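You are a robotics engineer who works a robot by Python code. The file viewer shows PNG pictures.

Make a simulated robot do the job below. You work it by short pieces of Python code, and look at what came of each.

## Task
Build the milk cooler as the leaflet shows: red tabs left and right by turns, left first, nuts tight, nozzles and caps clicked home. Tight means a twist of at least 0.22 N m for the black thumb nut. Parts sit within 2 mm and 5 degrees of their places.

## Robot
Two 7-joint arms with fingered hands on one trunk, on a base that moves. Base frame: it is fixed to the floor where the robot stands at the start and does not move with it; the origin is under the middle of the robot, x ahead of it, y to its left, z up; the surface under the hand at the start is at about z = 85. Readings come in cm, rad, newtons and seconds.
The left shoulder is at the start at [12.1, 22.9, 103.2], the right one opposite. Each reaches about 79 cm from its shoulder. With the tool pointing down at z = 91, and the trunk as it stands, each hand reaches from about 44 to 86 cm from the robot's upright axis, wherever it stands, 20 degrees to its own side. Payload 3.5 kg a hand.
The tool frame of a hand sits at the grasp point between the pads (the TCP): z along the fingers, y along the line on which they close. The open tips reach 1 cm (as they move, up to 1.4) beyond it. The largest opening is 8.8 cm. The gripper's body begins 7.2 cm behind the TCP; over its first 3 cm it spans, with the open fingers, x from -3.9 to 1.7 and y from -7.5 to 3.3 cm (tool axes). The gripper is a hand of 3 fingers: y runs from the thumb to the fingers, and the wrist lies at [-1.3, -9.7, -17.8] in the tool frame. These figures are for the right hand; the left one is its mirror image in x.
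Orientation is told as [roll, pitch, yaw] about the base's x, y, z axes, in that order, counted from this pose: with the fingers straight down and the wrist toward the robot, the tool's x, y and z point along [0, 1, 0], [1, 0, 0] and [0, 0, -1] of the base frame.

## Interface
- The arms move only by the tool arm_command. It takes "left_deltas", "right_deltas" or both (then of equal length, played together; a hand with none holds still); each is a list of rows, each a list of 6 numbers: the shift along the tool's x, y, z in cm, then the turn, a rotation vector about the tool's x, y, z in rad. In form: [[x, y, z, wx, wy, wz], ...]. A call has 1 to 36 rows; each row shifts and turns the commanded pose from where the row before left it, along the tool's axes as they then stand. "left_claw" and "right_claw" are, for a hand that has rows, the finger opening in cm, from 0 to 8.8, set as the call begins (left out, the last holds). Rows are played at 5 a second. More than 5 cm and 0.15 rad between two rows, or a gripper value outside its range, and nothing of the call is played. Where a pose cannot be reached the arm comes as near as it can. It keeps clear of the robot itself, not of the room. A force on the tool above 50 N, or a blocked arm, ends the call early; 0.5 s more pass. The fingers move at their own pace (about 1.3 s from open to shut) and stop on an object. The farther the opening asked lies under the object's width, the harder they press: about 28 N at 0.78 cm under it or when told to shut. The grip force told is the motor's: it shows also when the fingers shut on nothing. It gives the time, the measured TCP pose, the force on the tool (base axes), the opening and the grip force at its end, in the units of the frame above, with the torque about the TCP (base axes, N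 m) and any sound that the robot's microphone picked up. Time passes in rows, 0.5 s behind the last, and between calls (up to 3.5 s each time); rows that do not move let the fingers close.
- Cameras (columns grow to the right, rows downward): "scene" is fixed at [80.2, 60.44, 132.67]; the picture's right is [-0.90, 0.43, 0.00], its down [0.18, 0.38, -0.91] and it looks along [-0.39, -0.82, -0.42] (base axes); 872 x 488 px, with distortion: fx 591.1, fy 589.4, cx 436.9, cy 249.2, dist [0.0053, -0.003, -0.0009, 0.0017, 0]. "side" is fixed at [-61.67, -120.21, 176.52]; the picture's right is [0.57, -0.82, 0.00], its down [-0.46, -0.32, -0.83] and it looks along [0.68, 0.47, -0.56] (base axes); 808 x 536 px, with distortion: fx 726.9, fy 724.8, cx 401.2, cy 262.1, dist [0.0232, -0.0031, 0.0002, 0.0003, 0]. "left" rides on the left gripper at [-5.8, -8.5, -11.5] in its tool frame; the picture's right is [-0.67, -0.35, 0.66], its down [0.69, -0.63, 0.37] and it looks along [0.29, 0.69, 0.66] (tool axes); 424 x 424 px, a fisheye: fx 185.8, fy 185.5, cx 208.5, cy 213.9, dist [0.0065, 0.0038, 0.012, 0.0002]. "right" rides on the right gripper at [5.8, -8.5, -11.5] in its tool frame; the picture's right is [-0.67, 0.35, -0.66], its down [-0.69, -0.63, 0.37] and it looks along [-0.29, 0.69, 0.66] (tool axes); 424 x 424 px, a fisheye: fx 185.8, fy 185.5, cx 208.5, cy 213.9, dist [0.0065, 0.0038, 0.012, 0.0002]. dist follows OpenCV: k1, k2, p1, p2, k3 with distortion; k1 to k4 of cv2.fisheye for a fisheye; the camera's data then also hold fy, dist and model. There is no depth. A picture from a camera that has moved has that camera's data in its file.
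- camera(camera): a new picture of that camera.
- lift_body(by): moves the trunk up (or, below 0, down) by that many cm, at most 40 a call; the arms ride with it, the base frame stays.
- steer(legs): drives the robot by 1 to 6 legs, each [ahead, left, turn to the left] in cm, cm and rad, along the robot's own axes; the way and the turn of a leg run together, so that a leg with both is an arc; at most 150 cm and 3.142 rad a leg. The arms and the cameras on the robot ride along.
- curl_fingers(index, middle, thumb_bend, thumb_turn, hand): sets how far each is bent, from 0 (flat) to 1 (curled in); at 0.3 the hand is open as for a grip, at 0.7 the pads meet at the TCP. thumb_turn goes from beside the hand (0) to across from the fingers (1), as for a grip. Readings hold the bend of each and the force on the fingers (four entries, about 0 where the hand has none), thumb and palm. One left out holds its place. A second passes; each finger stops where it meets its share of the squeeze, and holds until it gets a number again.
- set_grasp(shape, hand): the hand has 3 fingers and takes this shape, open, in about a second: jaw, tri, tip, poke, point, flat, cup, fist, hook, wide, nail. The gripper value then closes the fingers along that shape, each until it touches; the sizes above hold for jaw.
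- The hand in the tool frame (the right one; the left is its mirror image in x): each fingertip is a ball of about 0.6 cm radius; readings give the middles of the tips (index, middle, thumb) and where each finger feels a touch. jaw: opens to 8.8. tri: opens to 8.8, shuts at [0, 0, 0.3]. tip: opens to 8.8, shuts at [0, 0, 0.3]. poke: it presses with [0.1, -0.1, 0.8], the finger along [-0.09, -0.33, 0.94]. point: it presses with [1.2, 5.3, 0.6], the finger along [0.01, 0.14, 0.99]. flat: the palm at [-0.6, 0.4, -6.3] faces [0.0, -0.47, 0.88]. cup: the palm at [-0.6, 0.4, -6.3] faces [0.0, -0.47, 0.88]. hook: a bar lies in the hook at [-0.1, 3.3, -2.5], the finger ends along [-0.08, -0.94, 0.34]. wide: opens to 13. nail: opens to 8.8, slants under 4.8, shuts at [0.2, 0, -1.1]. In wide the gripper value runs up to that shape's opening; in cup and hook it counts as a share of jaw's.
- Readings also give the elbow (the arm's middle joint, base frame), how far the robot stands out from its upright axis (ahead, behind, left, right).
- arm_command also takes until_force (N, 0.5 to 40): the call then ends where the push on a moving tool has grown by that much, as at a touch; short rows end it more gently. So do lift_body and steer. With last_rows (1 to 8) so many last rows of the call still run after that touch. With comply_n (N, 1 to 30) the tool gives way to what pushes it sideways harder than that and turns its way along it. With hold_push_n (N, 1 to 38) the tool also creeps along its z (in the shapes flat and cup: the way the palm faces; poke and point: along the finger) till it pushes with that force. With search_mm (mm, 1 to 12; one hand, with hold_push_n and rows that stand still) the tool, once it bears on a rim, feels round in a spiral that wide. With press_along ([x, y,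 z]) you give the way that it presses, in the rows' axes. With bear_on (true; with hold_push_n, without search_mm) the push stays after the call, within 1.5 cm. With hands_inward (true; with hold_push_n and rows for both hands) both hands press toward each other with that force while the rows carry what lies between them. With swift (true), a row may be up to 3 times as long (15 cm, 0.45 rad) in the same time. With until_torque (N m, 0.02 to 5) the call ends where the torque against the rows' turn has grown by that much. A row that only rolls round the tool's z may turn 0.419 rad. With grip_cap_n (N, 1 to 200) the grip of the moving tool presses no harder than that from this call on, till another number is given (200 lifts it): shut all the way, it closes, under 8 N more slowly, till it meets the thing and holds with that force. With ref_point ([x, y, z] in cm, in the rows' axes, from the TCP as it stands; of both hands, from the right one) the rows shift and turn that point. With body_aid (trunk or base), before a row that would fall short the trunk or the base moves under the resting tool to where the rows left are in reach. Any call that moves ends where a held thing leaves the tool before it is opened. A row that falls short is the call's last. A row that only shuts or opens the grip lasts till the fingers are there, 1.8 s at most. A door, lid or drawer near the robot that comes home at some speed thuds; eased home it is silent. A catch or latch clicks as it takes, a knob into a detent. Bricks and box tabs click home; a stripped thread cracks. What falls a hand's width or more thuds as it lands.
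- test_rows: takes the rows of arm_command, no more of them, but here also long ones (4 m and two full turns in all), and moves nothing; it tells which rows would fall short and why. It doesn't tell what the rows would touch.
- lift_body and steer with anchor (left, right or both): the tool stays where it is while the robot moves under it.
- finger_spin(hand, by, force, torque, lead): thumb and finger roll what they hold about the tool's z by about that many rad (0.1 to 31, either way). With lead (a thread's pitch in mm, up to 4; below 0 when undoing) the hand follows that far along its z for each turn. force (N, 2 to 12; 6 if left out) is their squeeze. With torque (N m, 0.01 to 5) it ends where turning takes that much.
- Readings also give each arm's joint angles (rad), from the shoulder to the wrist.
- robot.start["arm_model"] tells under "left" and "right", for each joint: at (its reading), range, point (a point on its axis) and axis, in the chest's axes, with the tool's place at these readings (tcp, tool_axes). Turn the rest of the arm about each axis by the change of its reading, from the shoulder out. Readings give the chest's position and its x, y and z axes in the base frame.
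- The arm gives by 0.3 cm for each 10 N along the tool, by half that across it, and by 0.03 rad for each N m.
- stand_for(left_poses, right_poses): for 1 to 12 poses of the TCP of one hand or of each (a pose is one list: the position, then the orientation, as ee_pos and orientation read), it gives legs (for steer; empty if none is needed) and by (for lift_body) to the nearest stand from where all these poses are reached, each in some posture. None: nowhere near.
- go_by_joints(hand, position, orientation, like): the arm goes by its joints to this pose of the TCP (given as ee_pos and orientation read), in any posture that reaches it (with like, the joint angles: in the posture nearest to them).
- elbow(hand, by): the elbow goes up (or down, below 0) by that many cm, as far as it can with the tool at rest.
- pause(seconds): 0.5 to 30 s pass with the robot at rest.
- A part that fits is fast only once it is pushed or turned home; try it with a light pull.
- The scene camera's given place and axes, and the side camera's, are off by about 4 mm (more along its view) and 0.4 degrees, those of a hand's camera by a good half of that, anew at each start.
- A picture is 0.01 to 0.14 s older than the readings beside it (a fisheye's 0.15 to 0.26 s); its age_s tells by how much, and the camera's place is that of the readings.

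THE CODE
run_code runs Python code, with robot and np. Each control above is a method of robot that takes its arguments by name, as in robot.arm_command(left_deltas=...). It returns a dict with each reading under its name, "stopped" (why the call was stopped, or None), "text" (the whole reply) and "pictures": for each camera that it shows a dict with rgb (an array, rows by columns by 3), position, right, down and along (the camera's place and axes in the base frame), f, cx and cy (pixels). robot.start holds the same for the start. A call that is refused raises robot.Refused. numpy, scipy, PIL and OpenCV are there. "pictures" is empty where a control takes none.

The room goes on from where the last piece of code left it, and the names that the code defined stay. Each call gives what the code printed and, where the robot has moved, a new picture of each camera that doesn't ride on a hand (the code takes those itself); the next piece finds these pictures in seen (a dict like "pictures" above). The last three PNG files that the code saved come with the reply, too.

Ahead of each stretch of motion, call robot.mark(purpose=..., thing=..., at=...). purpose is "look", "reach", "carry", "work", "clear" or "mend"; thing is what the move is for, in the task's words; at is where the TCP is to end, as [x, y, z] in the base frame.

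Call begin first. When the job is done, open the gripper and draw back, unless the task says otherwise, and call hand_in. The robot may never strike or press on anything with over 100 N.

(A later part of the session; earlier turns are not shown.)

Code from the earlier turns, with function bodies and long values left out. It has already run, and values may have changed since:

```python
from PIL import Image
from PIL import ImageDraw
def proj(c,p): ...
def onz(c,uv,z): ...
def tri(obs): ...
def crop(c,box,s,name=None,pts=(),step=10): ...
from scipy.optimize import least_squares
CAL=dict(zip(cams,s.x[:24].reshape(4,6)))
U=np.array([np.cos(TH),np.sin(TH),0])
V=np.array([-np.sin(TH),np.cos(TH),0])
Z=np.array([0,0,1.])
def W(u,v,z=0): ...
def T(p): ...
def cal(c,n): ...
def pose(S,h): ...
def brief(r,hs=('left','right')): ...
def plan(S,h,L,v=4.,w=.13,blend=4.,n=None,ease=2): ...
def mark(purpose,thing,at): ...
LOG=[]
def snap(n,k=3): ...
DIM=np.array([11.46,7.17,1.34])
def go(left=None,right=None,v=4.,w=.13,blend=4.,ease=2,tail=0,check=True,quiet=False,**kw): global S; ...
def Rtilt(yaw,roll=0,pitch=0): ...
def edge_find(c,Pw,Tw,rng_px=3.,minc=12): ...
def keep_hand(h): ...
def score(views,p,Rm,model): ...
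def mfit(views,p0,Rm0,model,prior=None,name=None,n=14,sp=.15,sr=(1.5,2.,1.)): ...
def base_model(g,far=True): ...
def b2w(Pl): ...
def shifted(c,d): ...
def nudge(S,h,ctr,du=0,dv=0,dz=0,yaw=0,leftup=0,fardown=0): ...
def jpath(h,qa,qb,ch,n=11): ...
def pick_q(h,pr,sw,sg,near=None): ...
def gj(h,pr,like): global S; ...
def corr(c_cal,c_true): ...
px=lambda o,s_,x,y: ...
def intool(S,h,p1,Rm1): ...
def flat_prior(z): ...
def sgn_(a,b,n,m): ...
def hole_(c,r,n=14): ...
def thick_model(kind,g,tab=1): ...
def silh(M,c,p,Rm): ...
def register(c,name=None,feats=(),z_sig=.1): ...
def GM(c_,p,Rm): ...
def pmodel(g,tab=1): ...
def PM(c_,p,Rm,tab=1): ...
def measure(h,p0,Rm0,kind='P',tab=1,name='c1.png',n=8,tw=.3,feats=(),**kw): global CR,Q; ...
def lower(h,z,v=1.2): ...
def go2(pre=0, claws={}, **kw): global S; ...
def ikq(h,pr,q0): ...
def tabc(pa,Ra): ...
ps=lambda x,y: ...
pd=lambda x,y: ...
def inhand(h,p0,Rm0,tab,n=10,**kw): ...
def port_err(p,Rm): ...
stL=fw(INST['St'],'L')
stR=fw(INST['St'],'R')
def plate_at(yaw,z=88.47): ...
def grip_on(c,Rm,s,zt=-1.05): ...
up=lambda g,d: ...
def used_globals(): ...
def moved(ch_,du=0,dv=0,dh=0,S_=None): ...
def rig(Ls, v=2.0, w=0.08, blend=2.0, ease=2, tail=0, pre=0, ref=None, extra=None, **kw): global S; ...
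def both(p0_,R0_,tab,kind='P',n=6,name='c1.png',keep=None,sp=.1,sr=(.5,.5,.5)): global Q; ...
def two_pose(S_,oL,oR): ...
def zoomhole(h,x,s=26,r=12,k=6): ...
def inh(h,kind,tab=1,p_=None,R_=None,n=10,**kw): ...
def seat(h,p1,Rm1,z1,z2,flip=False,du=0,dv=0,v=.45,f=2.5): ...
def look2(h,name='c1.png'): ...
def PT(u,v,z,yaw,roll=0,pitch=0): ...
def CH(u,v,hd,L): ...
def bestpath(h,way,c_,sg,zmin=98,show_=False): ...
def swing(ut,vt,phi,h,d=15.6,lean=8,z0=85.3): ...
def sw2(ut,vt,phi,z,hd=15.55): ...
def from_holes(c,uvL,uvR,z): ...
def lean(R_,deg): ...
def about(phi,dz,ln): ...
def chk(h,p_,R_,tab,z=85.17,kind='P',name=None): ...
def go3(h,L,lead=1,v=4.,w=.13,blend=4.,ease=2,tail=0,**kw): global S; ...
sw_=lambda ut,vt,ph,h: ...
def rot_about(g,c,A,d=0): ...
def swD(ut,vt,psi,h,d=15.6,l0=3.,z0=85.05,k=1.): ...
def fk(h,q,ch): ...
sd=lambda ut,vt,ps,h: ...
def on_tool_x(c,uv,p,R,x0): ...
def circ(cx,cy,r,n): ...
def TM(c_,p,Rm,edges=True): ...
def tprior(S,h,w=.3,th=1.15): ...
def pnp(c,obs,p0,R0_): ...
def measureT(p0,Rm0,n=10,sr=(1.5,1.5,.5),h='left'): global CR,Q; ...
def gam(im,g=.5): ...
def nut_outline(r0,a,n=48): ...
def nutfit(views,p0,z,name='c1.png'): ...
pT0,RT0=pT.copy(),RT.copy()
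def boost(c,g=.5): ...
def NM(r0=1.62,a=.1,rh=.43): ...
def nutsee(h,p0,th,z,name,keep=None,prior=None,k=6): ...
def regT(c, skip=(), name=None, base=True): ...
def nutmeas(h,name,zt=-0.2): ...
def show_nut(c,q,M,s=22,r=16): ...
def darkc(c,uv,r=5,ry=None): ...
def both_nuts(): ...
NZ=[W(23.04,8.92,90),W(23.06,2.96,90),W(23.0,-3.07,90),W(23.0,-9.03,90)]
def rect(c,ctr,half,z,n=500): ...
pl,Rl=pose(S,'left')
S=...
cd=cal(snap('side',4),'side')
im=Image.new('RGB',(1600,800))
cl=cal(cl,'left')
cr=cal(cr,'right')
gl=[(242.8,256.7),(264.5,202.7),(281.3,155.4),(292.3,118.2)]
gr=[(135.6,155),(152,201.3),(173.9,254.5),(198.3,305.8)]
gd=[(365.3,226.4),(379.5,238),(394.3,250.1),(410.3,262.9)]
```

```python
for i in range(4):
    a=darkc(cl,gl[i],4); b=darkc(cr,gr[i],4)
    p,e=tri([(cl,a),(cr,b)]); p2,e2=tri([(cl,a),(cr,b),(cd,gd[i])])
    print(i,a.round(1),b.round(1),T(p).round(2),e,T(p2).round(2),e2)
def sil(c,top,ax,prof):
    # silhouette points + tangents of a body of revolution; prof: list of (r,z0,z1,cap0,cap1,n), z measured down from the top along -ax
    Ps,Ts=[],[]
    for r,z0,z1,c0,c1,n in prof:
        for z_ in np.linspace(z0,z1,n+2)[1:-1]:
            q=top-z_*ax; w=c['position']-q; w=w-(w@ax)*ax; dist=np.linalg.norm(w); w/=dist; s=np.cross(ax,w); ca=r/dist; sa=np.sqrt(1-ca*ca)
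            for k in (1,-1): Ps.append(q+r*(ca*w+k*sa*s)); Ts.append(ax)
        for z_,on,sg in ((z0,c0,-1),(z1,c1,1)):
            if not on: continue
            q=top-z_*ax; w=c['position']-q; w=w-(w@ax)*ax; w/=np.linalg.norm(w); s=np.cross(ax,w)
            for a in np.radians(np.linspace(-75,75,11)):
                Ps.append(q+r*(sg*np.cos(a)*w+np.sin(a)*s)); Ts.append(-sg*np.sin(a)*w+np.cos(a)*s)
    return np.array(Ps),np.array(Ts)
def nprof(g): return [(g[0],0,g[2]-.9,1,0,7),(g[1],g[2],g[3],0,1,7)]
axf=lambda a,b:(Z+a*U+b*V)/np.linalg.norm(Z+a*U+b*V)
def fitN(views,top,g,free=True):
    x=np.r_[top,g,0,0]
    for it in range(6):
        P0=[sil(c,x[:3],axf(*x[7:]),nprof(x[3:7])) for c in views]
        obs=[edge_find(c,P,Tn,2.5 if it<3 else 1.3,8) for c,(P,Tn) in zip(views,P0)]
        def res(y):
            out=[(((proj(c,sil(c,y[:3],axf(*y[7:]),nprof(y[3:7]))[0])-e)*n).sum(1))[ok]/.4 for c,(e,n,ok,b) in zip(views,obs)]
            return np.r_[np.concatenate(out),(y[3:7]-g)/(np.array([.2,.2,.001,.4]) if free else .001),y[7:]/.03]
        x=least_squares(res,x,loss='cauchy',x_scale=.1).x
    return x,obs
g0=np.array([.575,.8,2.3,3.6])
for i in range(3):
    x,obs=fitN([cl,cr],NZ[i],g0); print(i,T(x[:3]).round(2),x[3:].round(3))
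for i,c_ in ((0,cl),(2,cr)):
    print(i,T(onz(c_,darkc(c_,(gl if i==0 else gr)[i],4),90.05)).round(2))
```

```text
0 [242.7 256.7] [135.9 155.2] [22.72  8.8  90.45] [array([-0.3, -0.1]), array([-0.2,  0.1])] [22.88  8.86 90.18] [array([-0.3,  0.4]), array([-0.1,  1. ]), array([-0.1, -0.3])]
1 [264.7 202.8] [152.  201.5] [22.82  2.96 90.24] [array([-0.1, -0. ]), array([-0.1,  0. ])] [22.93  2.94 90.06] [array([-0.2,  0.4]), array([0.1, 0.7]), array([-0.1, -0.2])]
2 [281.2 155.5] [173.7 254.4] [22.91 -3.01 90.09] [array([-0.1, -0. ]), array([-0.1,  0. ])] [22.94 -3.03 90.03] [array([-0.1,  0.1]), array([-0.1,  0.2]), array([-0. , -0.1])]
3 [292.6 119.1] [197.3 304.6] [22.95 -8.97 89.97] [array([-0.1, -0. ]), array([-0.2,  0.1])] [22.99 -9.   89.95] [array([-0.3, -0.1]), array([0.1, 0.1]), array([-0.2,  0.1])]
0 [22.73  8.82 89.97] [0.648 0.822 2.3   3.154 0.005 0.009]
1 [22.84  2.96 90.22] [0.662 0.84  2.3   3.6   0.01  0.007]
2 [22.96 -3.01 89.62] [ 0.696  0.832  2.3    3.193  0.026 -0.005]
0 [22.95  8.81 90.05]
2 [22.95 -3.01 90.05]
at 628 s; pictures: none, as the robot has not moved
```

```python
r_=robot.camera(camera='left'); print([k for k in r_ if 'ee' in k])
def now():
    global S
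    r_=robot.camera(camera='left')
    if 'left_ee_pos' in r_:
        S=dict(S); S.update({k:v for k,v in r_.items() if k not in ('pictures','text')})
    return S
now(); brief(S)
def over(u,v,z,yaw,dx=0,dy=0.05):
    R=Rtilt(yaw,0,0); return W(u,v,z)-R@np.array([dx,dy,0]),R
gL=over(22.95,8.82,89.15,-30); gR=over(22.95,-3.01,89.15,30)
mark('reach','blue nozzle and yellow nozzle',gL[0])
go(left=[up(gL,2.5),gL],right=[up(gR,2.5),gR],v=1.3,blend=1.5,tail=1,left_claw=3.2,right_claw=3.2)
cl=cal(snap('left',4),'left'); cr=cal(snap('right',4),'right')
im=Image.new('RGB',(1600,800))
for i,(c_,h) in enumerate(((cl,'left'),(cr,'right'))):
    p,R=pose(S,h); uv=proj(c_,p).round().astype(int)
    im.paste(gam(crop(c_,(uv[0]-40,uv[1]-40,uv[0]+40,uv[1]+40),10,None,pts=[p+R@np.array([0,0.05,z_]) for z_ in (-.9,0.3,1.4,2.7)]+[p+R@np.array(t) for t in S[h+'_fingertips']]),.7),(800*i,0))
im.save('a.png')
```

```text
[]
t 627.1 stopped None
left T [22.94  8.84 94.6 ] rp [0.003 0.   ] yaw -30.41 F [0.0, 0.1, -0.3] M [-0.01, 0.0, 0.01] gap 8.01 gf 0.0 ff [0.1, 0.0, 0.0, 0.0, 0.0, 0.1]
    q [1.677, 0.506, -1.126, 0.904, 1.559, -1.232, 0.735] elb [ -6.  35. 111.] tips [[-0.72, 5.0, 0.23], [0.66, 4.9, 0.28], [0.0, -4.98, 0.1]]
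right T [22.57 -3.39 94.61] rp [0.002 0.002] yaw 29.92 F [-0.1, -0.4, -0.7] M [-0.01, 0.01, 0.0] gap 8.4 gf 0.1 ff [0.0, 0.0, 0.0, 0.0, 0.0, 0.0]
    q [1.578, 0.449, -0.709, 0.689, 1.578, -1.36, 0.155] elb [-13. -15. 108.] tips [[0.72, 4.79, 0.32], [-0.75, 4.43, 0.35], [0.01, -4.84, 0.18]]
rows 7
t 632.9 stopped None
left T [23.    8.9  89.13] rp [ 0.    -0.001] yaw -29.89 F [-0.5, 0.1, 0.0] M [0.03, 0.0, 0.03] gap 3.32 gf 0.0 ff [0.0, 0.0, 0.0, 0.0, 0.0, 0.0]
    q [1.593, 0.473, -1.145, 0.883, 1.47, -1.133, 0.723] elb [ -6.  35. 108.] tips [[-0.73, 2.09, 0.28], [0.81, 2.18, 0.24], [-0.01, -2.32, 0.13]]
right T [23.06 -3.03 89.03] rp [0.002 0.004] yaw 29.92 F [0.2, 0.0, 0.1] M [0.01, 0.02, -0.01] gap 2.93 gf 0.1 ff [0.0, 0.0, 0.0, 0.0, 0.0, 0.1]
    q [1.517, 0.393, -0.716, 0.616, 1.52, -1.237, 0.058] elb [-13. -14. 106.] tips [[0.77, 2.18, 0.46], [-0.68, 2.28, 0.29], [0.02, -2.11, 0.19]]
{"left joints allow a turn about the tool's z of": [0.524, -0.873], "right joints allow a turn about the tool's z of": [1.222, 0.0]}
at 633 s; pictures: scene, side, a.png
```

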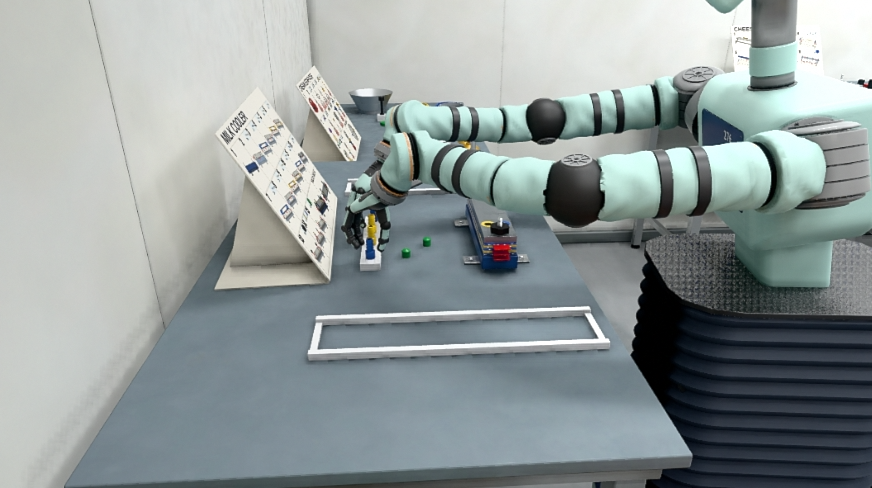

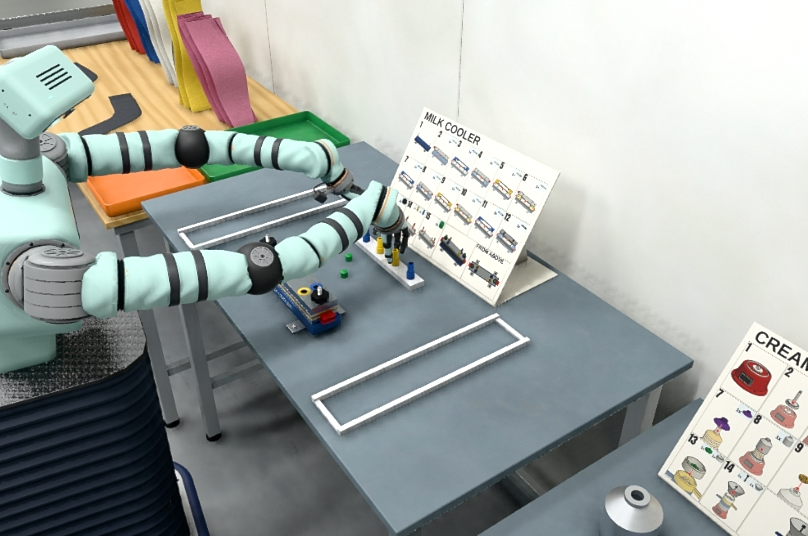

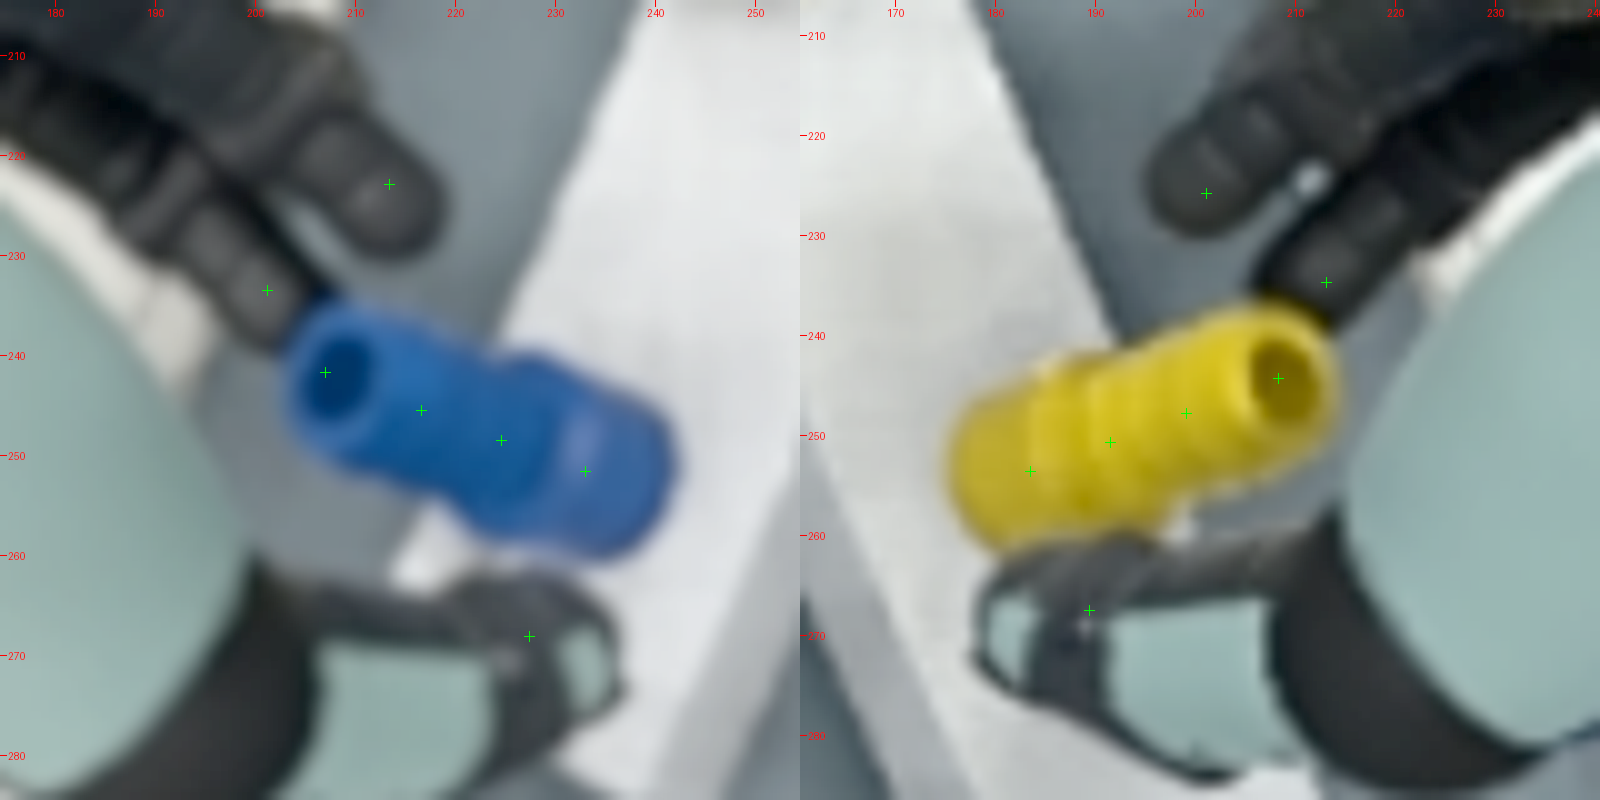

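```python
mark('reach','blue nozzle and yellow nozzle',S['left_ee_pos'])
S=robot.arm_command(left_deltas=[[0.]*6],right_deltas=[[0.]*6],left_claw=0.2,right_claw=0.2,grip_cap_n=24); LOG.append(S); brief(S)
def inhand(name='a.png',hs=('left','right'),zs=(-.9,0.3,1.4,2.7,3.9),k=4):
    global cl,cr
    im=Image.new('RGB',(800*len(hs),800))
    for i,h in enumerate(hs):
        c_=cal(snap(h,k),h)
        if h=='left': cl=c_
        else: cr=c_
        p,R=pose(S,h); uv=proj(c_,p+R[:,2]).round().astype(int)
        im.paste(gam(crop(c_,(uv[0]-40,uv[1]-40,uv[0]+40,uv[1]+40),10,None,pts=[p+R@np.array([0,0.05,z_]) for z_ in zs]),.7),(800*i,0))
    im.save(name)
inhand()
```

```text
t 634.6 stopped None
left T [22.82  9.04 89.21] rp [ 0.003 -0.001] yaw -30.01 F [0.4, -0.8, -0.6] M [-0.03, -0.02, -0.01] gap 0.59 gf 12.6 ff [6.2, 5.2, 0.0, 0.0, 10.7, 0.1]
    q [1.593, 0.475, -1.145, 0.888, 1.47, -1.133, 0.726] elb [ -6.  35. 108.] tips [[-0.68, 0.81, 0.37], [0.78, 0.83, 0.33], [-0.04, -1.03, 0.12]]
right T [23.05 -3.02 89.04] rp [0.002 0.004] yaw 29.92 F [-0.3, 0.2, 0.5] M [-0.01, -0.01, 0.0] gap 0.87 gf 17.2 ff [8.3, 12.6, 0.0, 0.0, 14.1, 0.1]
    q [1.517, 0.393, -0.716, 0.616, 1.52, -1.237, 0.058] elb [-13. -14. 106.] tips [[0.71, 0.83, 0.26], [-0.85, 1.07, 0.28], [0.11, -0.72, 0.12]]
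{'left_mean force': [-0.07, 0.15, -0.06], 'left_touch': [[-0.54, 0.64, 0.4], [0.5, 0.56, 0.35], [0.03, -0.52, 0.25]], 'right_mean force': [0.2, -0.01, 0.07], 'right_touch': [[0.41, 0.7, 0.21], [-0.57, 0.75, 0.34], [-0.04, -0.35, 0.24]], "left joints allow a turn about the tool's z of": [0.524, -0.873], "right joints allow a turn about the tool's z of": [1.222, 0.0]}
at 635 s; pictures: scene, side, a.png
```

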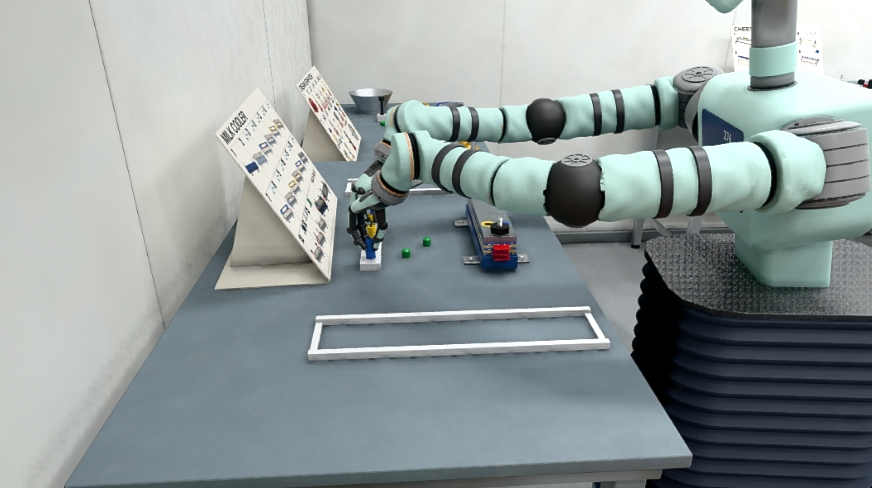

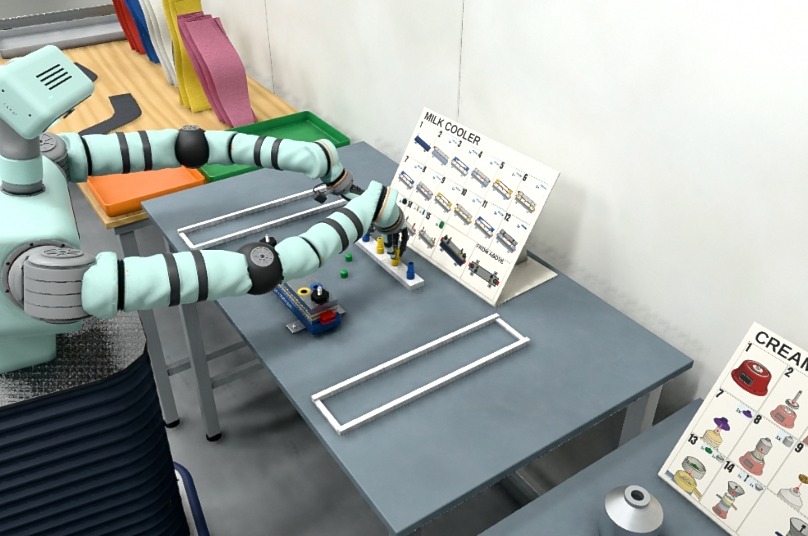

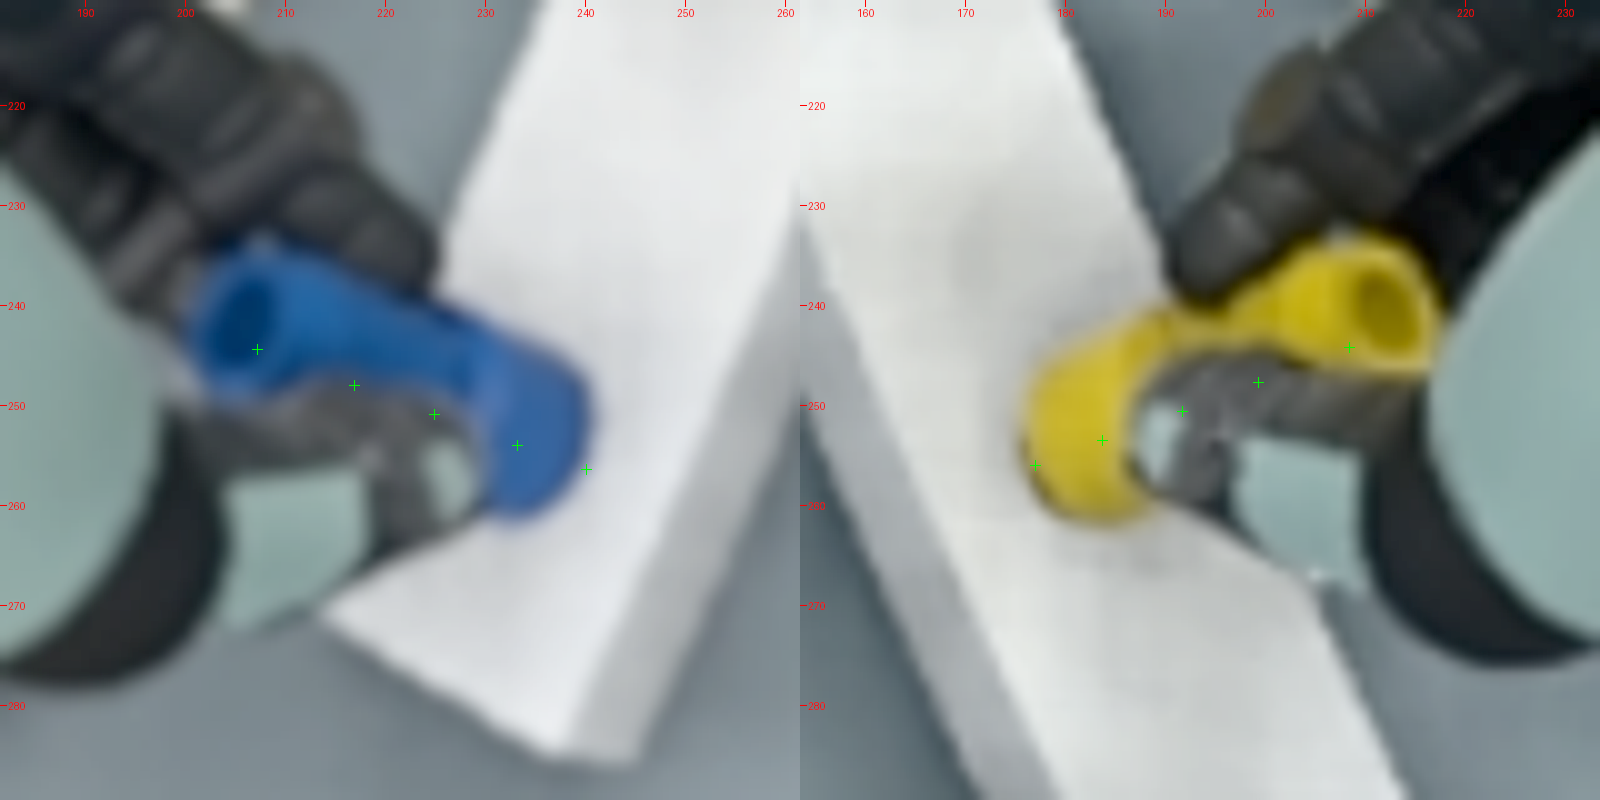

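```python
MOUNT={}
for h in ('left','right'):
    c_=robot.start['pictures'][h]; p,R=pose(robot.start,h); MOUNT[h]=(R.T@(np.array(c_['position'])-p),np.array([c_['right'],c_['down'],c_['along']])@R); print(MOUNT[h][0].round(3))
PORT={(k,s):pT0+RT0@np.array([k*DIM[2],s*DIM[1],0]) for k in (1,-1) for s in (1,-1)}
print({k:T(v).round(2) for k,v in PORT.items()})
pl,Rl=pose(S,'left'); pr,Rr=pose(S,'right')
tl=T(PORT[(-1,1)]); tr=T(PORT[(-1,-1)])
hL=over(tl[0],tl[1],97.2,-35); hR=over(tr[0],tr[1],97.2,35)
Ll=[(pl+3*Z,Rl),(pl+7.5*Z-4*U,Rl),up(hL,.8),hL]; Lr=[(pr+3*Z,Rr),(pr+7.5*Z-4*U,Rr),up(hR,.8),hR]
Ll[2]=(Ll[2][0]+4*U,Ll[2][1]); Lr[2]=(Lr[2][0]+4*U,Lr[2][1])
mark('carry','blue nozzle and yellow nozzle',hL[0])
rl=[list(Rl.T@Z*d_)+[0,0,0] for d_ in (.4,.8)]; rr=[list(Rr.T@Z*d_)+[0,0,0] for d_ in (.4,.8)]
Sx=dict(S); Sx['left_ee_pos']=list(pl+1.2*Z); Sx['right_ee_pos']=list(pr+1.2*Z)
n=max(len(plan(Sx,'left',Ll,2.6,.1,2.5)),len(plan(Sx,'right',Lr,2.6,.1,2.5)))
rl+=plan(Sx,'left',Ll,2.6,.1,2.5,n)+[[0.]*6]; rr+=plan(Sx,'right',Lr,2.6,.1,2.5,n)+[[0.]*6]
print(np.round(rl[:6],2)); t=robot.test_rows(left_deltas=rl,right_deltas=rr)['text']; print(t[:300])
if 'every row is in reach' in t:
    S=robot.arm_command(left_deltas=rl,right_deltas=rr); LOG.append(S); brief(S)
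    inhand()
```

```text
[ -5.918  -8.437 -11.453]
[  6.063  -8.523 -11.421]
{(1, 1): array([ 1.37,  7.1 , 91.56]), (1, -1): array([ 1.34, -7.29, 91.59]), (-1, 1): array([-1.32,  7.11, 91.57]), (-1, -1): array([-1.35, -7.29, 91.6 ])}
[[ 0.    0.   -0.4   0.    0.    0.  ]
 [ 0.    0.   -0.8   0.    0.    0.  ]
 [-0.02 -0.04 -0.84  0.    0.    0.  ]
 [-0.32 -0.55 -1.55  0.    0.    0.  ]
 [-0.79 -1.37 -1.97  0.    0.    0.  ]
 [-1.05 -1.67 -1.55  0.    0.    0.  ]]
every row is in reach
left fingertips at the last pose, as now bent (base frame): [[27.2, -26.5, 96.7], [28.4, -25.7, 96.8], [26.7, -24.6, 96.9]]
right fingertips at the last pose, as now bent (base frame): [[22.5, -37.9, 96.9], [23.1, -39.3, 96.8], [21.2, -38.8, 97.0]]
t 639.0 stopped None
left T [-1.28  6.95 97.06] rp [-0.006  0.   ] yaw -34.71 F [0.0, -0.6, -0.6] M [-0.04, 0.02, 0.02] gap 0.4 gf 7.0 ff [7.6, 7.0, 0.0, 0.1, 9.4, 0.0]
    q [1.738, 0.789, -1.241, 2.026, 1.548, -1.571, 1.689] elb [ -7.  43. 115.] tips [[-0.75, 0.6, 0.4], [0.73, 0.81, 0.26], [-0.02, -1.02, 0.14]]
right T [-1.5  -7.28 97.2 ] rp [-0.004 -0.003] yaw 35.08 F [0.6, 0.0, 0.2] M [-0.04, 0.0, 0.0] gap 0.47 gf 7.0 ff [5.8, 11.1, 0.0, 0.1, 6.5, 0.1]
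    q [1.141, 1.152, -0.62, 2.084, 1.778, -1.518, 0.801] elb [-27. -35. 106.] tips [[0.79, 0.62, 0.17], [-0.63, 1.11, 0.46], [0.56, -0.32, 0.1]]
{'left_touch': [[-0.45, 0.49, 0.38], [0.53, 0.48, 0.43], [0.02, -0.57, 0.24]], 'right_touch': [[0.55, 0.51, 0.32], [-0.46, 0.87, 0.46], [0.31, -0.07, 0.22]], "left joints allow a turn about the tool's z of": [2.094, -1.571], "right joints allow a turn about the tool's z of": [2.443, -1.571]}
at 639 s; pictures: scene, side, a.png
```

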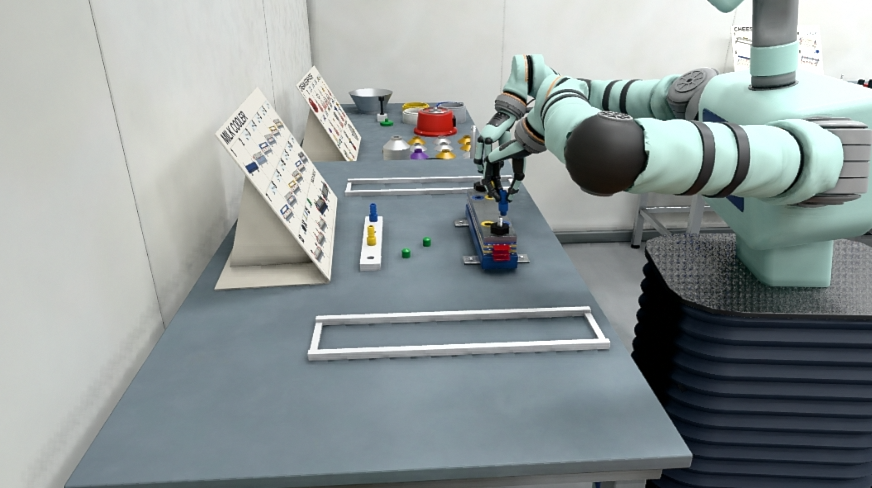

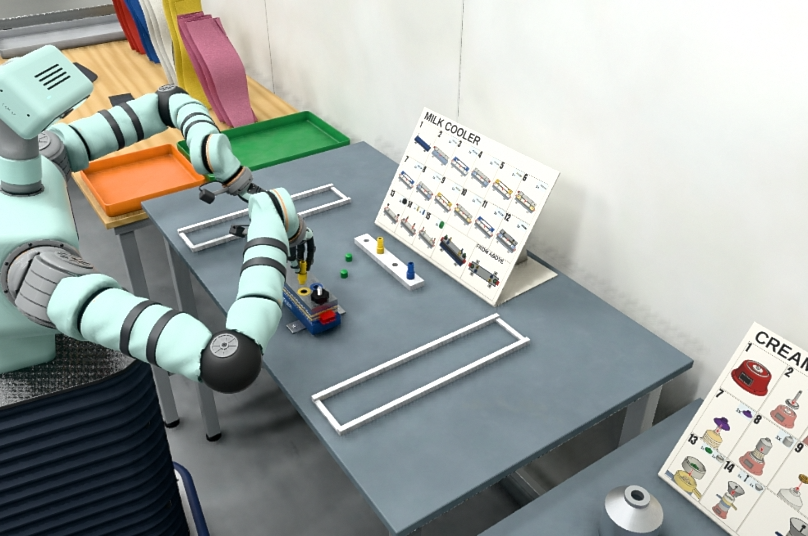

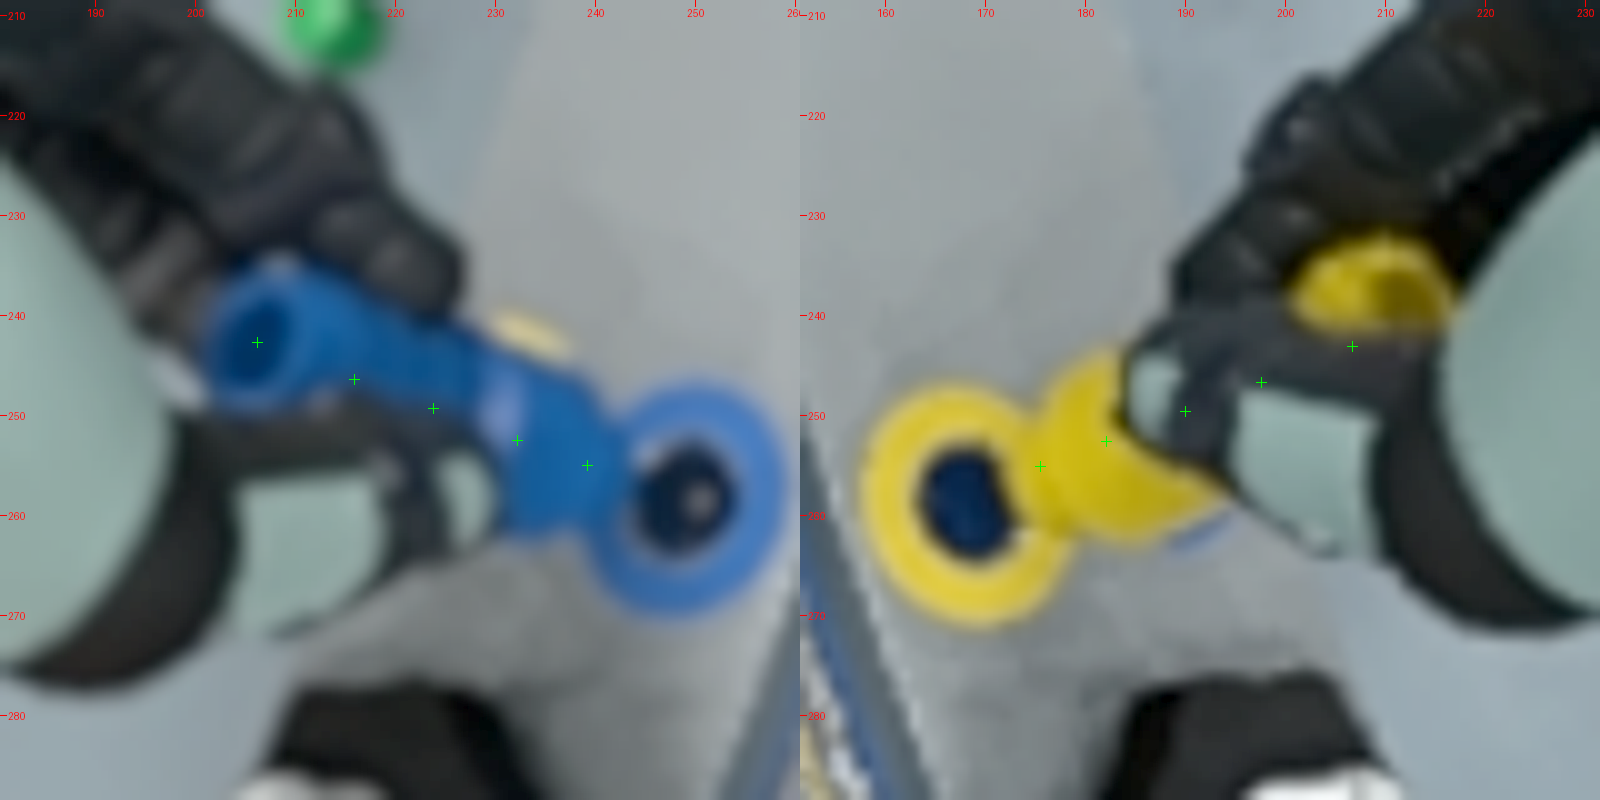

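```python
cs=cal(seen['scene'],'scene'); cd=cal(seen['side'],'side')
cl_=regT(cl,skip=((1,1),)); cr_=regT(cr,skip=((1,-1),))
im=Image.new('RGB',(1500,750))
for i,(c_,k) in enumerate(((cs,(-1,1)),(cd,(-1,-1)))):
    uv=proj(c_,PORT[k]+3*Z).round().astype(int)
    im.paste(gam(crop(c_,(uv[0]-25,uv[1]-25,uv[0]+25,uv[1]+25),15,None,pts=[PORT[k]+z_*Z for z_ in (0,1,2,3,4,5,6,7)]+[stL,stR],step=5),.7),(750*i,0))
im.save('a.png')
im=Image.new('RGB',(1600,800))
for i,(c_,k) in enumerate(((cl_,(-1,1)),(cr_,(-1,-1)))):
    uv=proj(c_,PORT[k]+3*Z).round().astype(int)
    im.paste(gam(crop(c_,(uv[0]-35,uv[1]-35,uv[0]+35,uv[1]+35),800/70,None,pts=[PORT[k]+z_*Z for z_ in (0,1,2,3,4,5,6,7)],step=5),.8),(800*i,0))
im.save('b.png')
```

```text
camera shift u,v,z -0.02 0.207 0.167 rot mrad [ 0.6 -1.2 -0. ] 169
camera shift u,v,z 0.03 0.148 -0.144 rot mrad [-1.   2.  -5.8] 173
at 639 s; pictures: a.png, b.png
```

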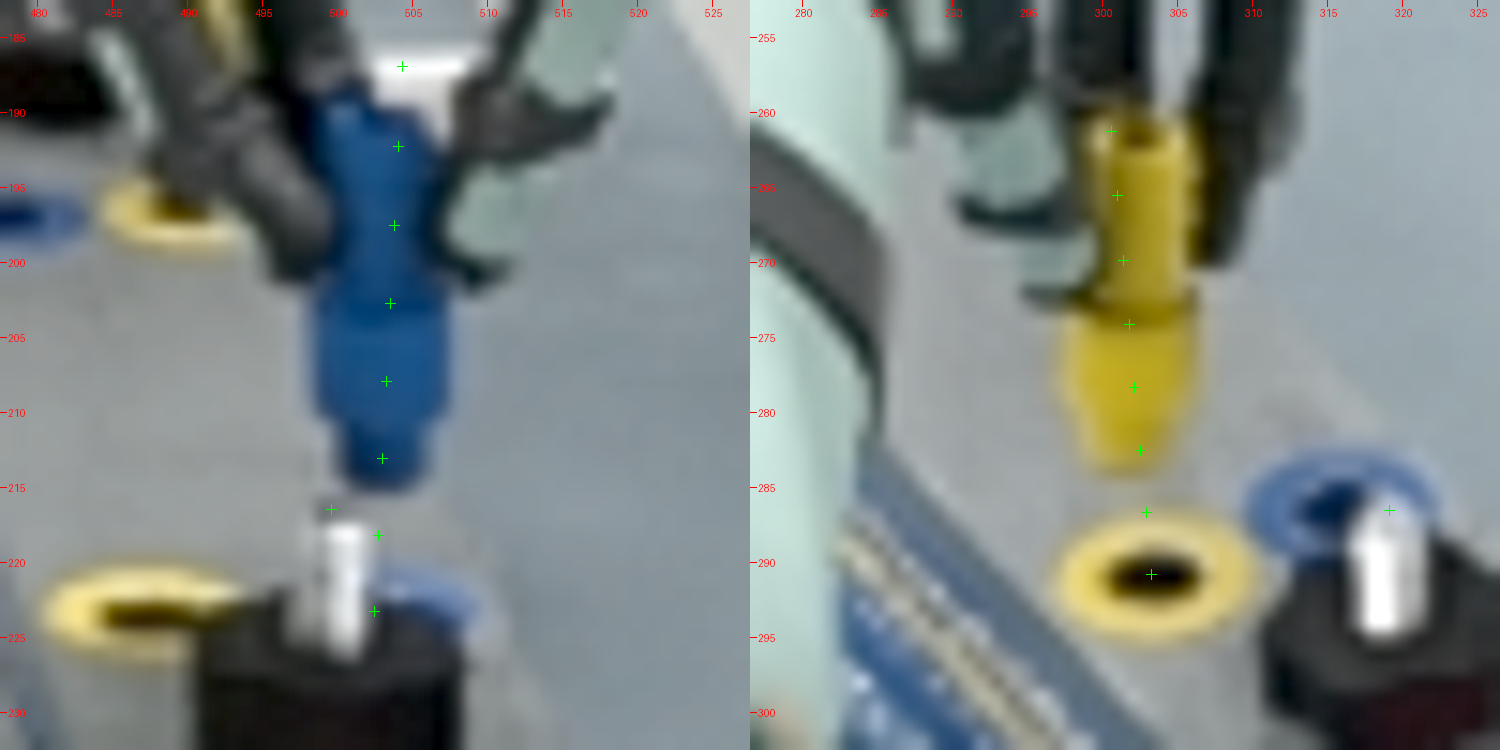

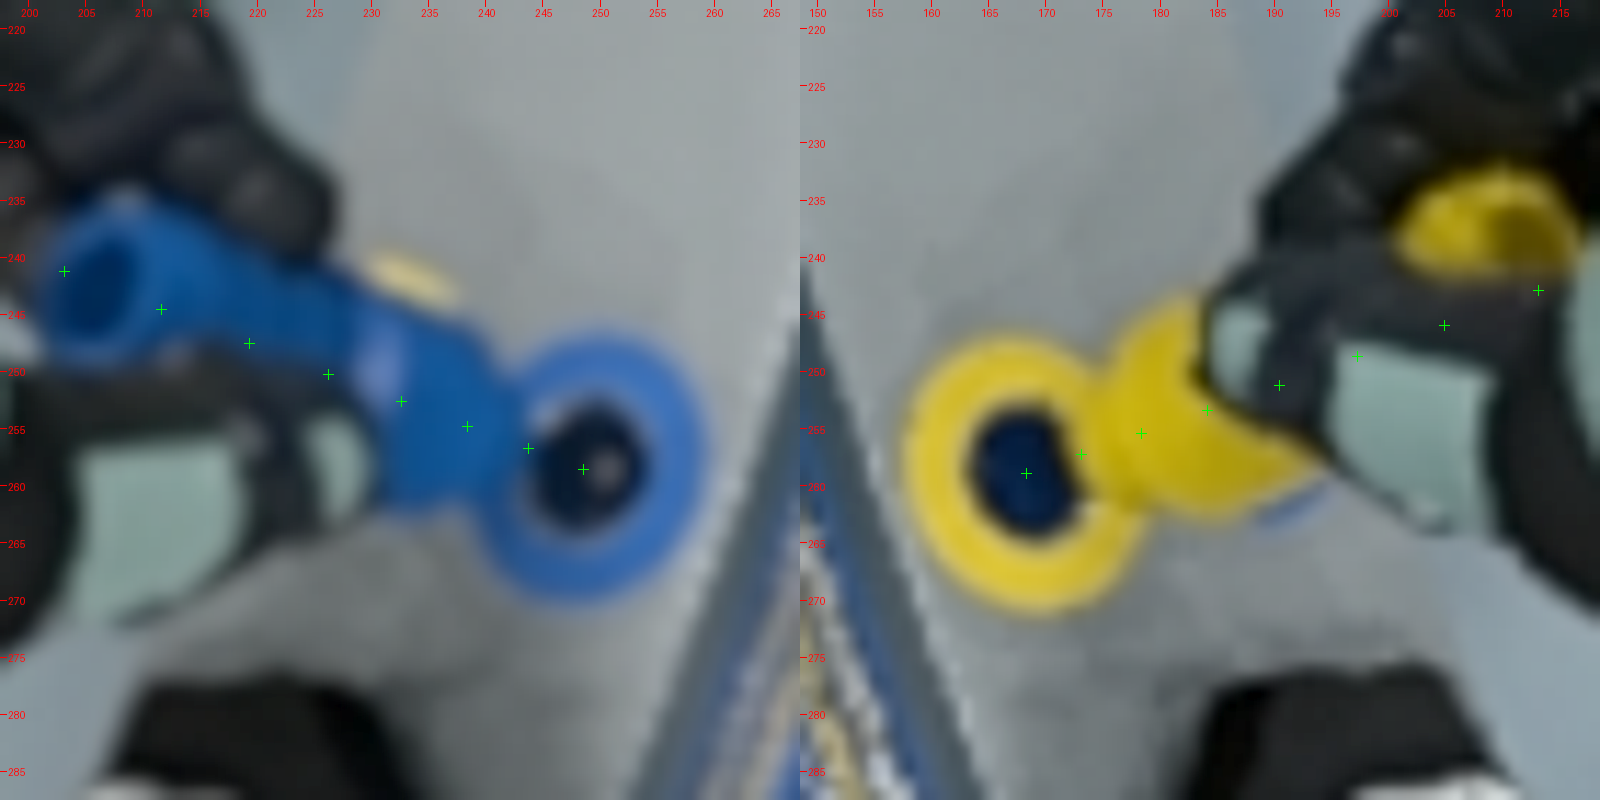

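```python
NG=dict(rb=.62,rc=.82,rp=.57,zc=2.25,zb=3.6,L=4.6)
def nprof2(top=True): return [(NG['rb'],0,1.3,1 if top else 0,0,5),(NG['rc'],NG['zc'],NG['zb'],0,0,7),(NG['rp'],NG['zb']+.45,NG['L'],0,1,3)]
def colmask(c,col):
    a=c['rgb'].astype(float); return (a[...,2]-a[...,0]) if col=='b' else ((a[...,0]+a[...,1])/2-a[...,2]) if col=='y' else (a[...,1]-(a[...,0]+a[...,2])/2)
def fitH(views,top,ax,prior=None,name=None,prof=None,pts=()):
    prof=prof or nprof2(); x=np.r_[top,(ax@U)/ax[2],(ax@V)/ax[2]]
    for it in range(6):
        P0=[sil(c,x[:3],axf(*x[3:]),prof) for c in views]
        obs=[edge_find(c,P,Tn,2. if it<2 else 1.2,8) for c,(P,Tn) in zip(views,P0)]
        def res(y):
            a=axf(*y[3:])
            out=[(((proj(c,sil(c,y[:3],a,prof)[0])-e)*n).sum(1))[ok]/.45 for c,(e,n,ok,b) in zip(views,obs)]
            out+=[(proj(c,y[:3]-z_*a)-np.array(uv))/s_ for c,z_,uv,s_ in pts]
            return np.r_[np.concatenate(out),prior(y[:3],a) if prior else []]
        x=least_squares(res,x,loss='cauchy',x_scale=.1).x
    a=axf(*x[3:])
    if name:
        im=Image.new('RGB',(750*len(views),750))
        for i,(c,(e,n,ok,b)) in enumerate(zip(views,obs)):
            uv=proj(c,sil(c,x[:3],a,prof)[0]); m=((uv.min(0)+uv.max(0))/2).round().astype(int); r=int((uv.max(0)-uv.min(0)).max()/2+10); s=750/(2*r); box=(m[0]-r,m[1]-r,m[0]+r,m[1]+r)
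            I=gam(crop(c,box,s,None,step=5),.75); D_=ImageDraw.Draw(I)
            for q,col in ((uv,(0,255,0)),(e[ok],(255,0,0))):
                for w in q: w=(w-box[:2]+.5)*s; D_.ellipse([w[0]-2,w[1]-2,w[0]+2,w[1]+2],fill=col)
            im.paste(I,(750*i,0))
        im.save(name)
    return x[:3],a
res_={}
for h,c1,c2,tp,bt,k,nm in (('left',cl_,cs,[(206,242.7),(502.3,190.5)],[(238.5,255.5),(502.8,213.8)],(-1,1),'a.png'),('right',cr_,cd,[(212,239.5),(302.4,261.3)],[(177,256),(301.4,282.4)],(-1,-1),'b.png')):
    t_,e1=tri([(c1,tp[0]),(c2,tp[1])]); b_,e2=tri([(c1,bt[0]),(c2,bt[1])]); a_=(t_-b_)/np.linalg.norm(t_-b_)
    print(h,'top',(T(t_)-T(PORT[k])).round(2),'bottom',(T(b_)-T(PORT[k])).round(2),'len',np.linalg.norm(t_-b_).round(2),e1,e2)
    t_,a_=fitH([c1,c2],t_,a_,name=nm,pts=[(c1,0,tp[0],.3)])
    print('  fit top',(T(t_)-T(PORT[k])).round(2),'bottom',(T(t_-NG['L']*a_)-T(PORT[k])).round(2),'tilt deg u,v',np.degrees([a_@U,a_@V]).round(1)); res_[h]=(t_,a_)
    p,R=pose(S,h); c0=cl if h=='left' else cr; p=p+c1['position']-c0['position']; print('  at pinch, tool frame',(R.T@(t_-1.2*a_-p)).round(2))
```

```text
left top [0.33 0.01 6.34] bottom [0.04 0.06 1.89] len 4.46 [array([-0., -0.]), array([0., 0.])] [array([0., 0.]), array([-0., -0.])]
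  fit top [ 0.32 -0.05  6.38] bottom [0.   0.08 1.79] tilt deg u,v [ 3.9 -1.6]
  at pinch, tool frame [0.08 0.21 0.47]
right top [0.49 0.31 6.59] bottom [-0.25 -0.01  2.12] len 4.54 [array([ 0.4, -0.2]), array([-0.1,  0.2])] [array([ 0.1, -0. ]), array([-0.,  0.])]
  fit top [0.59 0.35 6.49] bottom [-0.25 -0.06  1.98] tilt deg u,v [10.4  5.1]
  at pinch, tool frame [-0.21  0.45  0.14]
at 639 s; pictures: a.png, b.png
```

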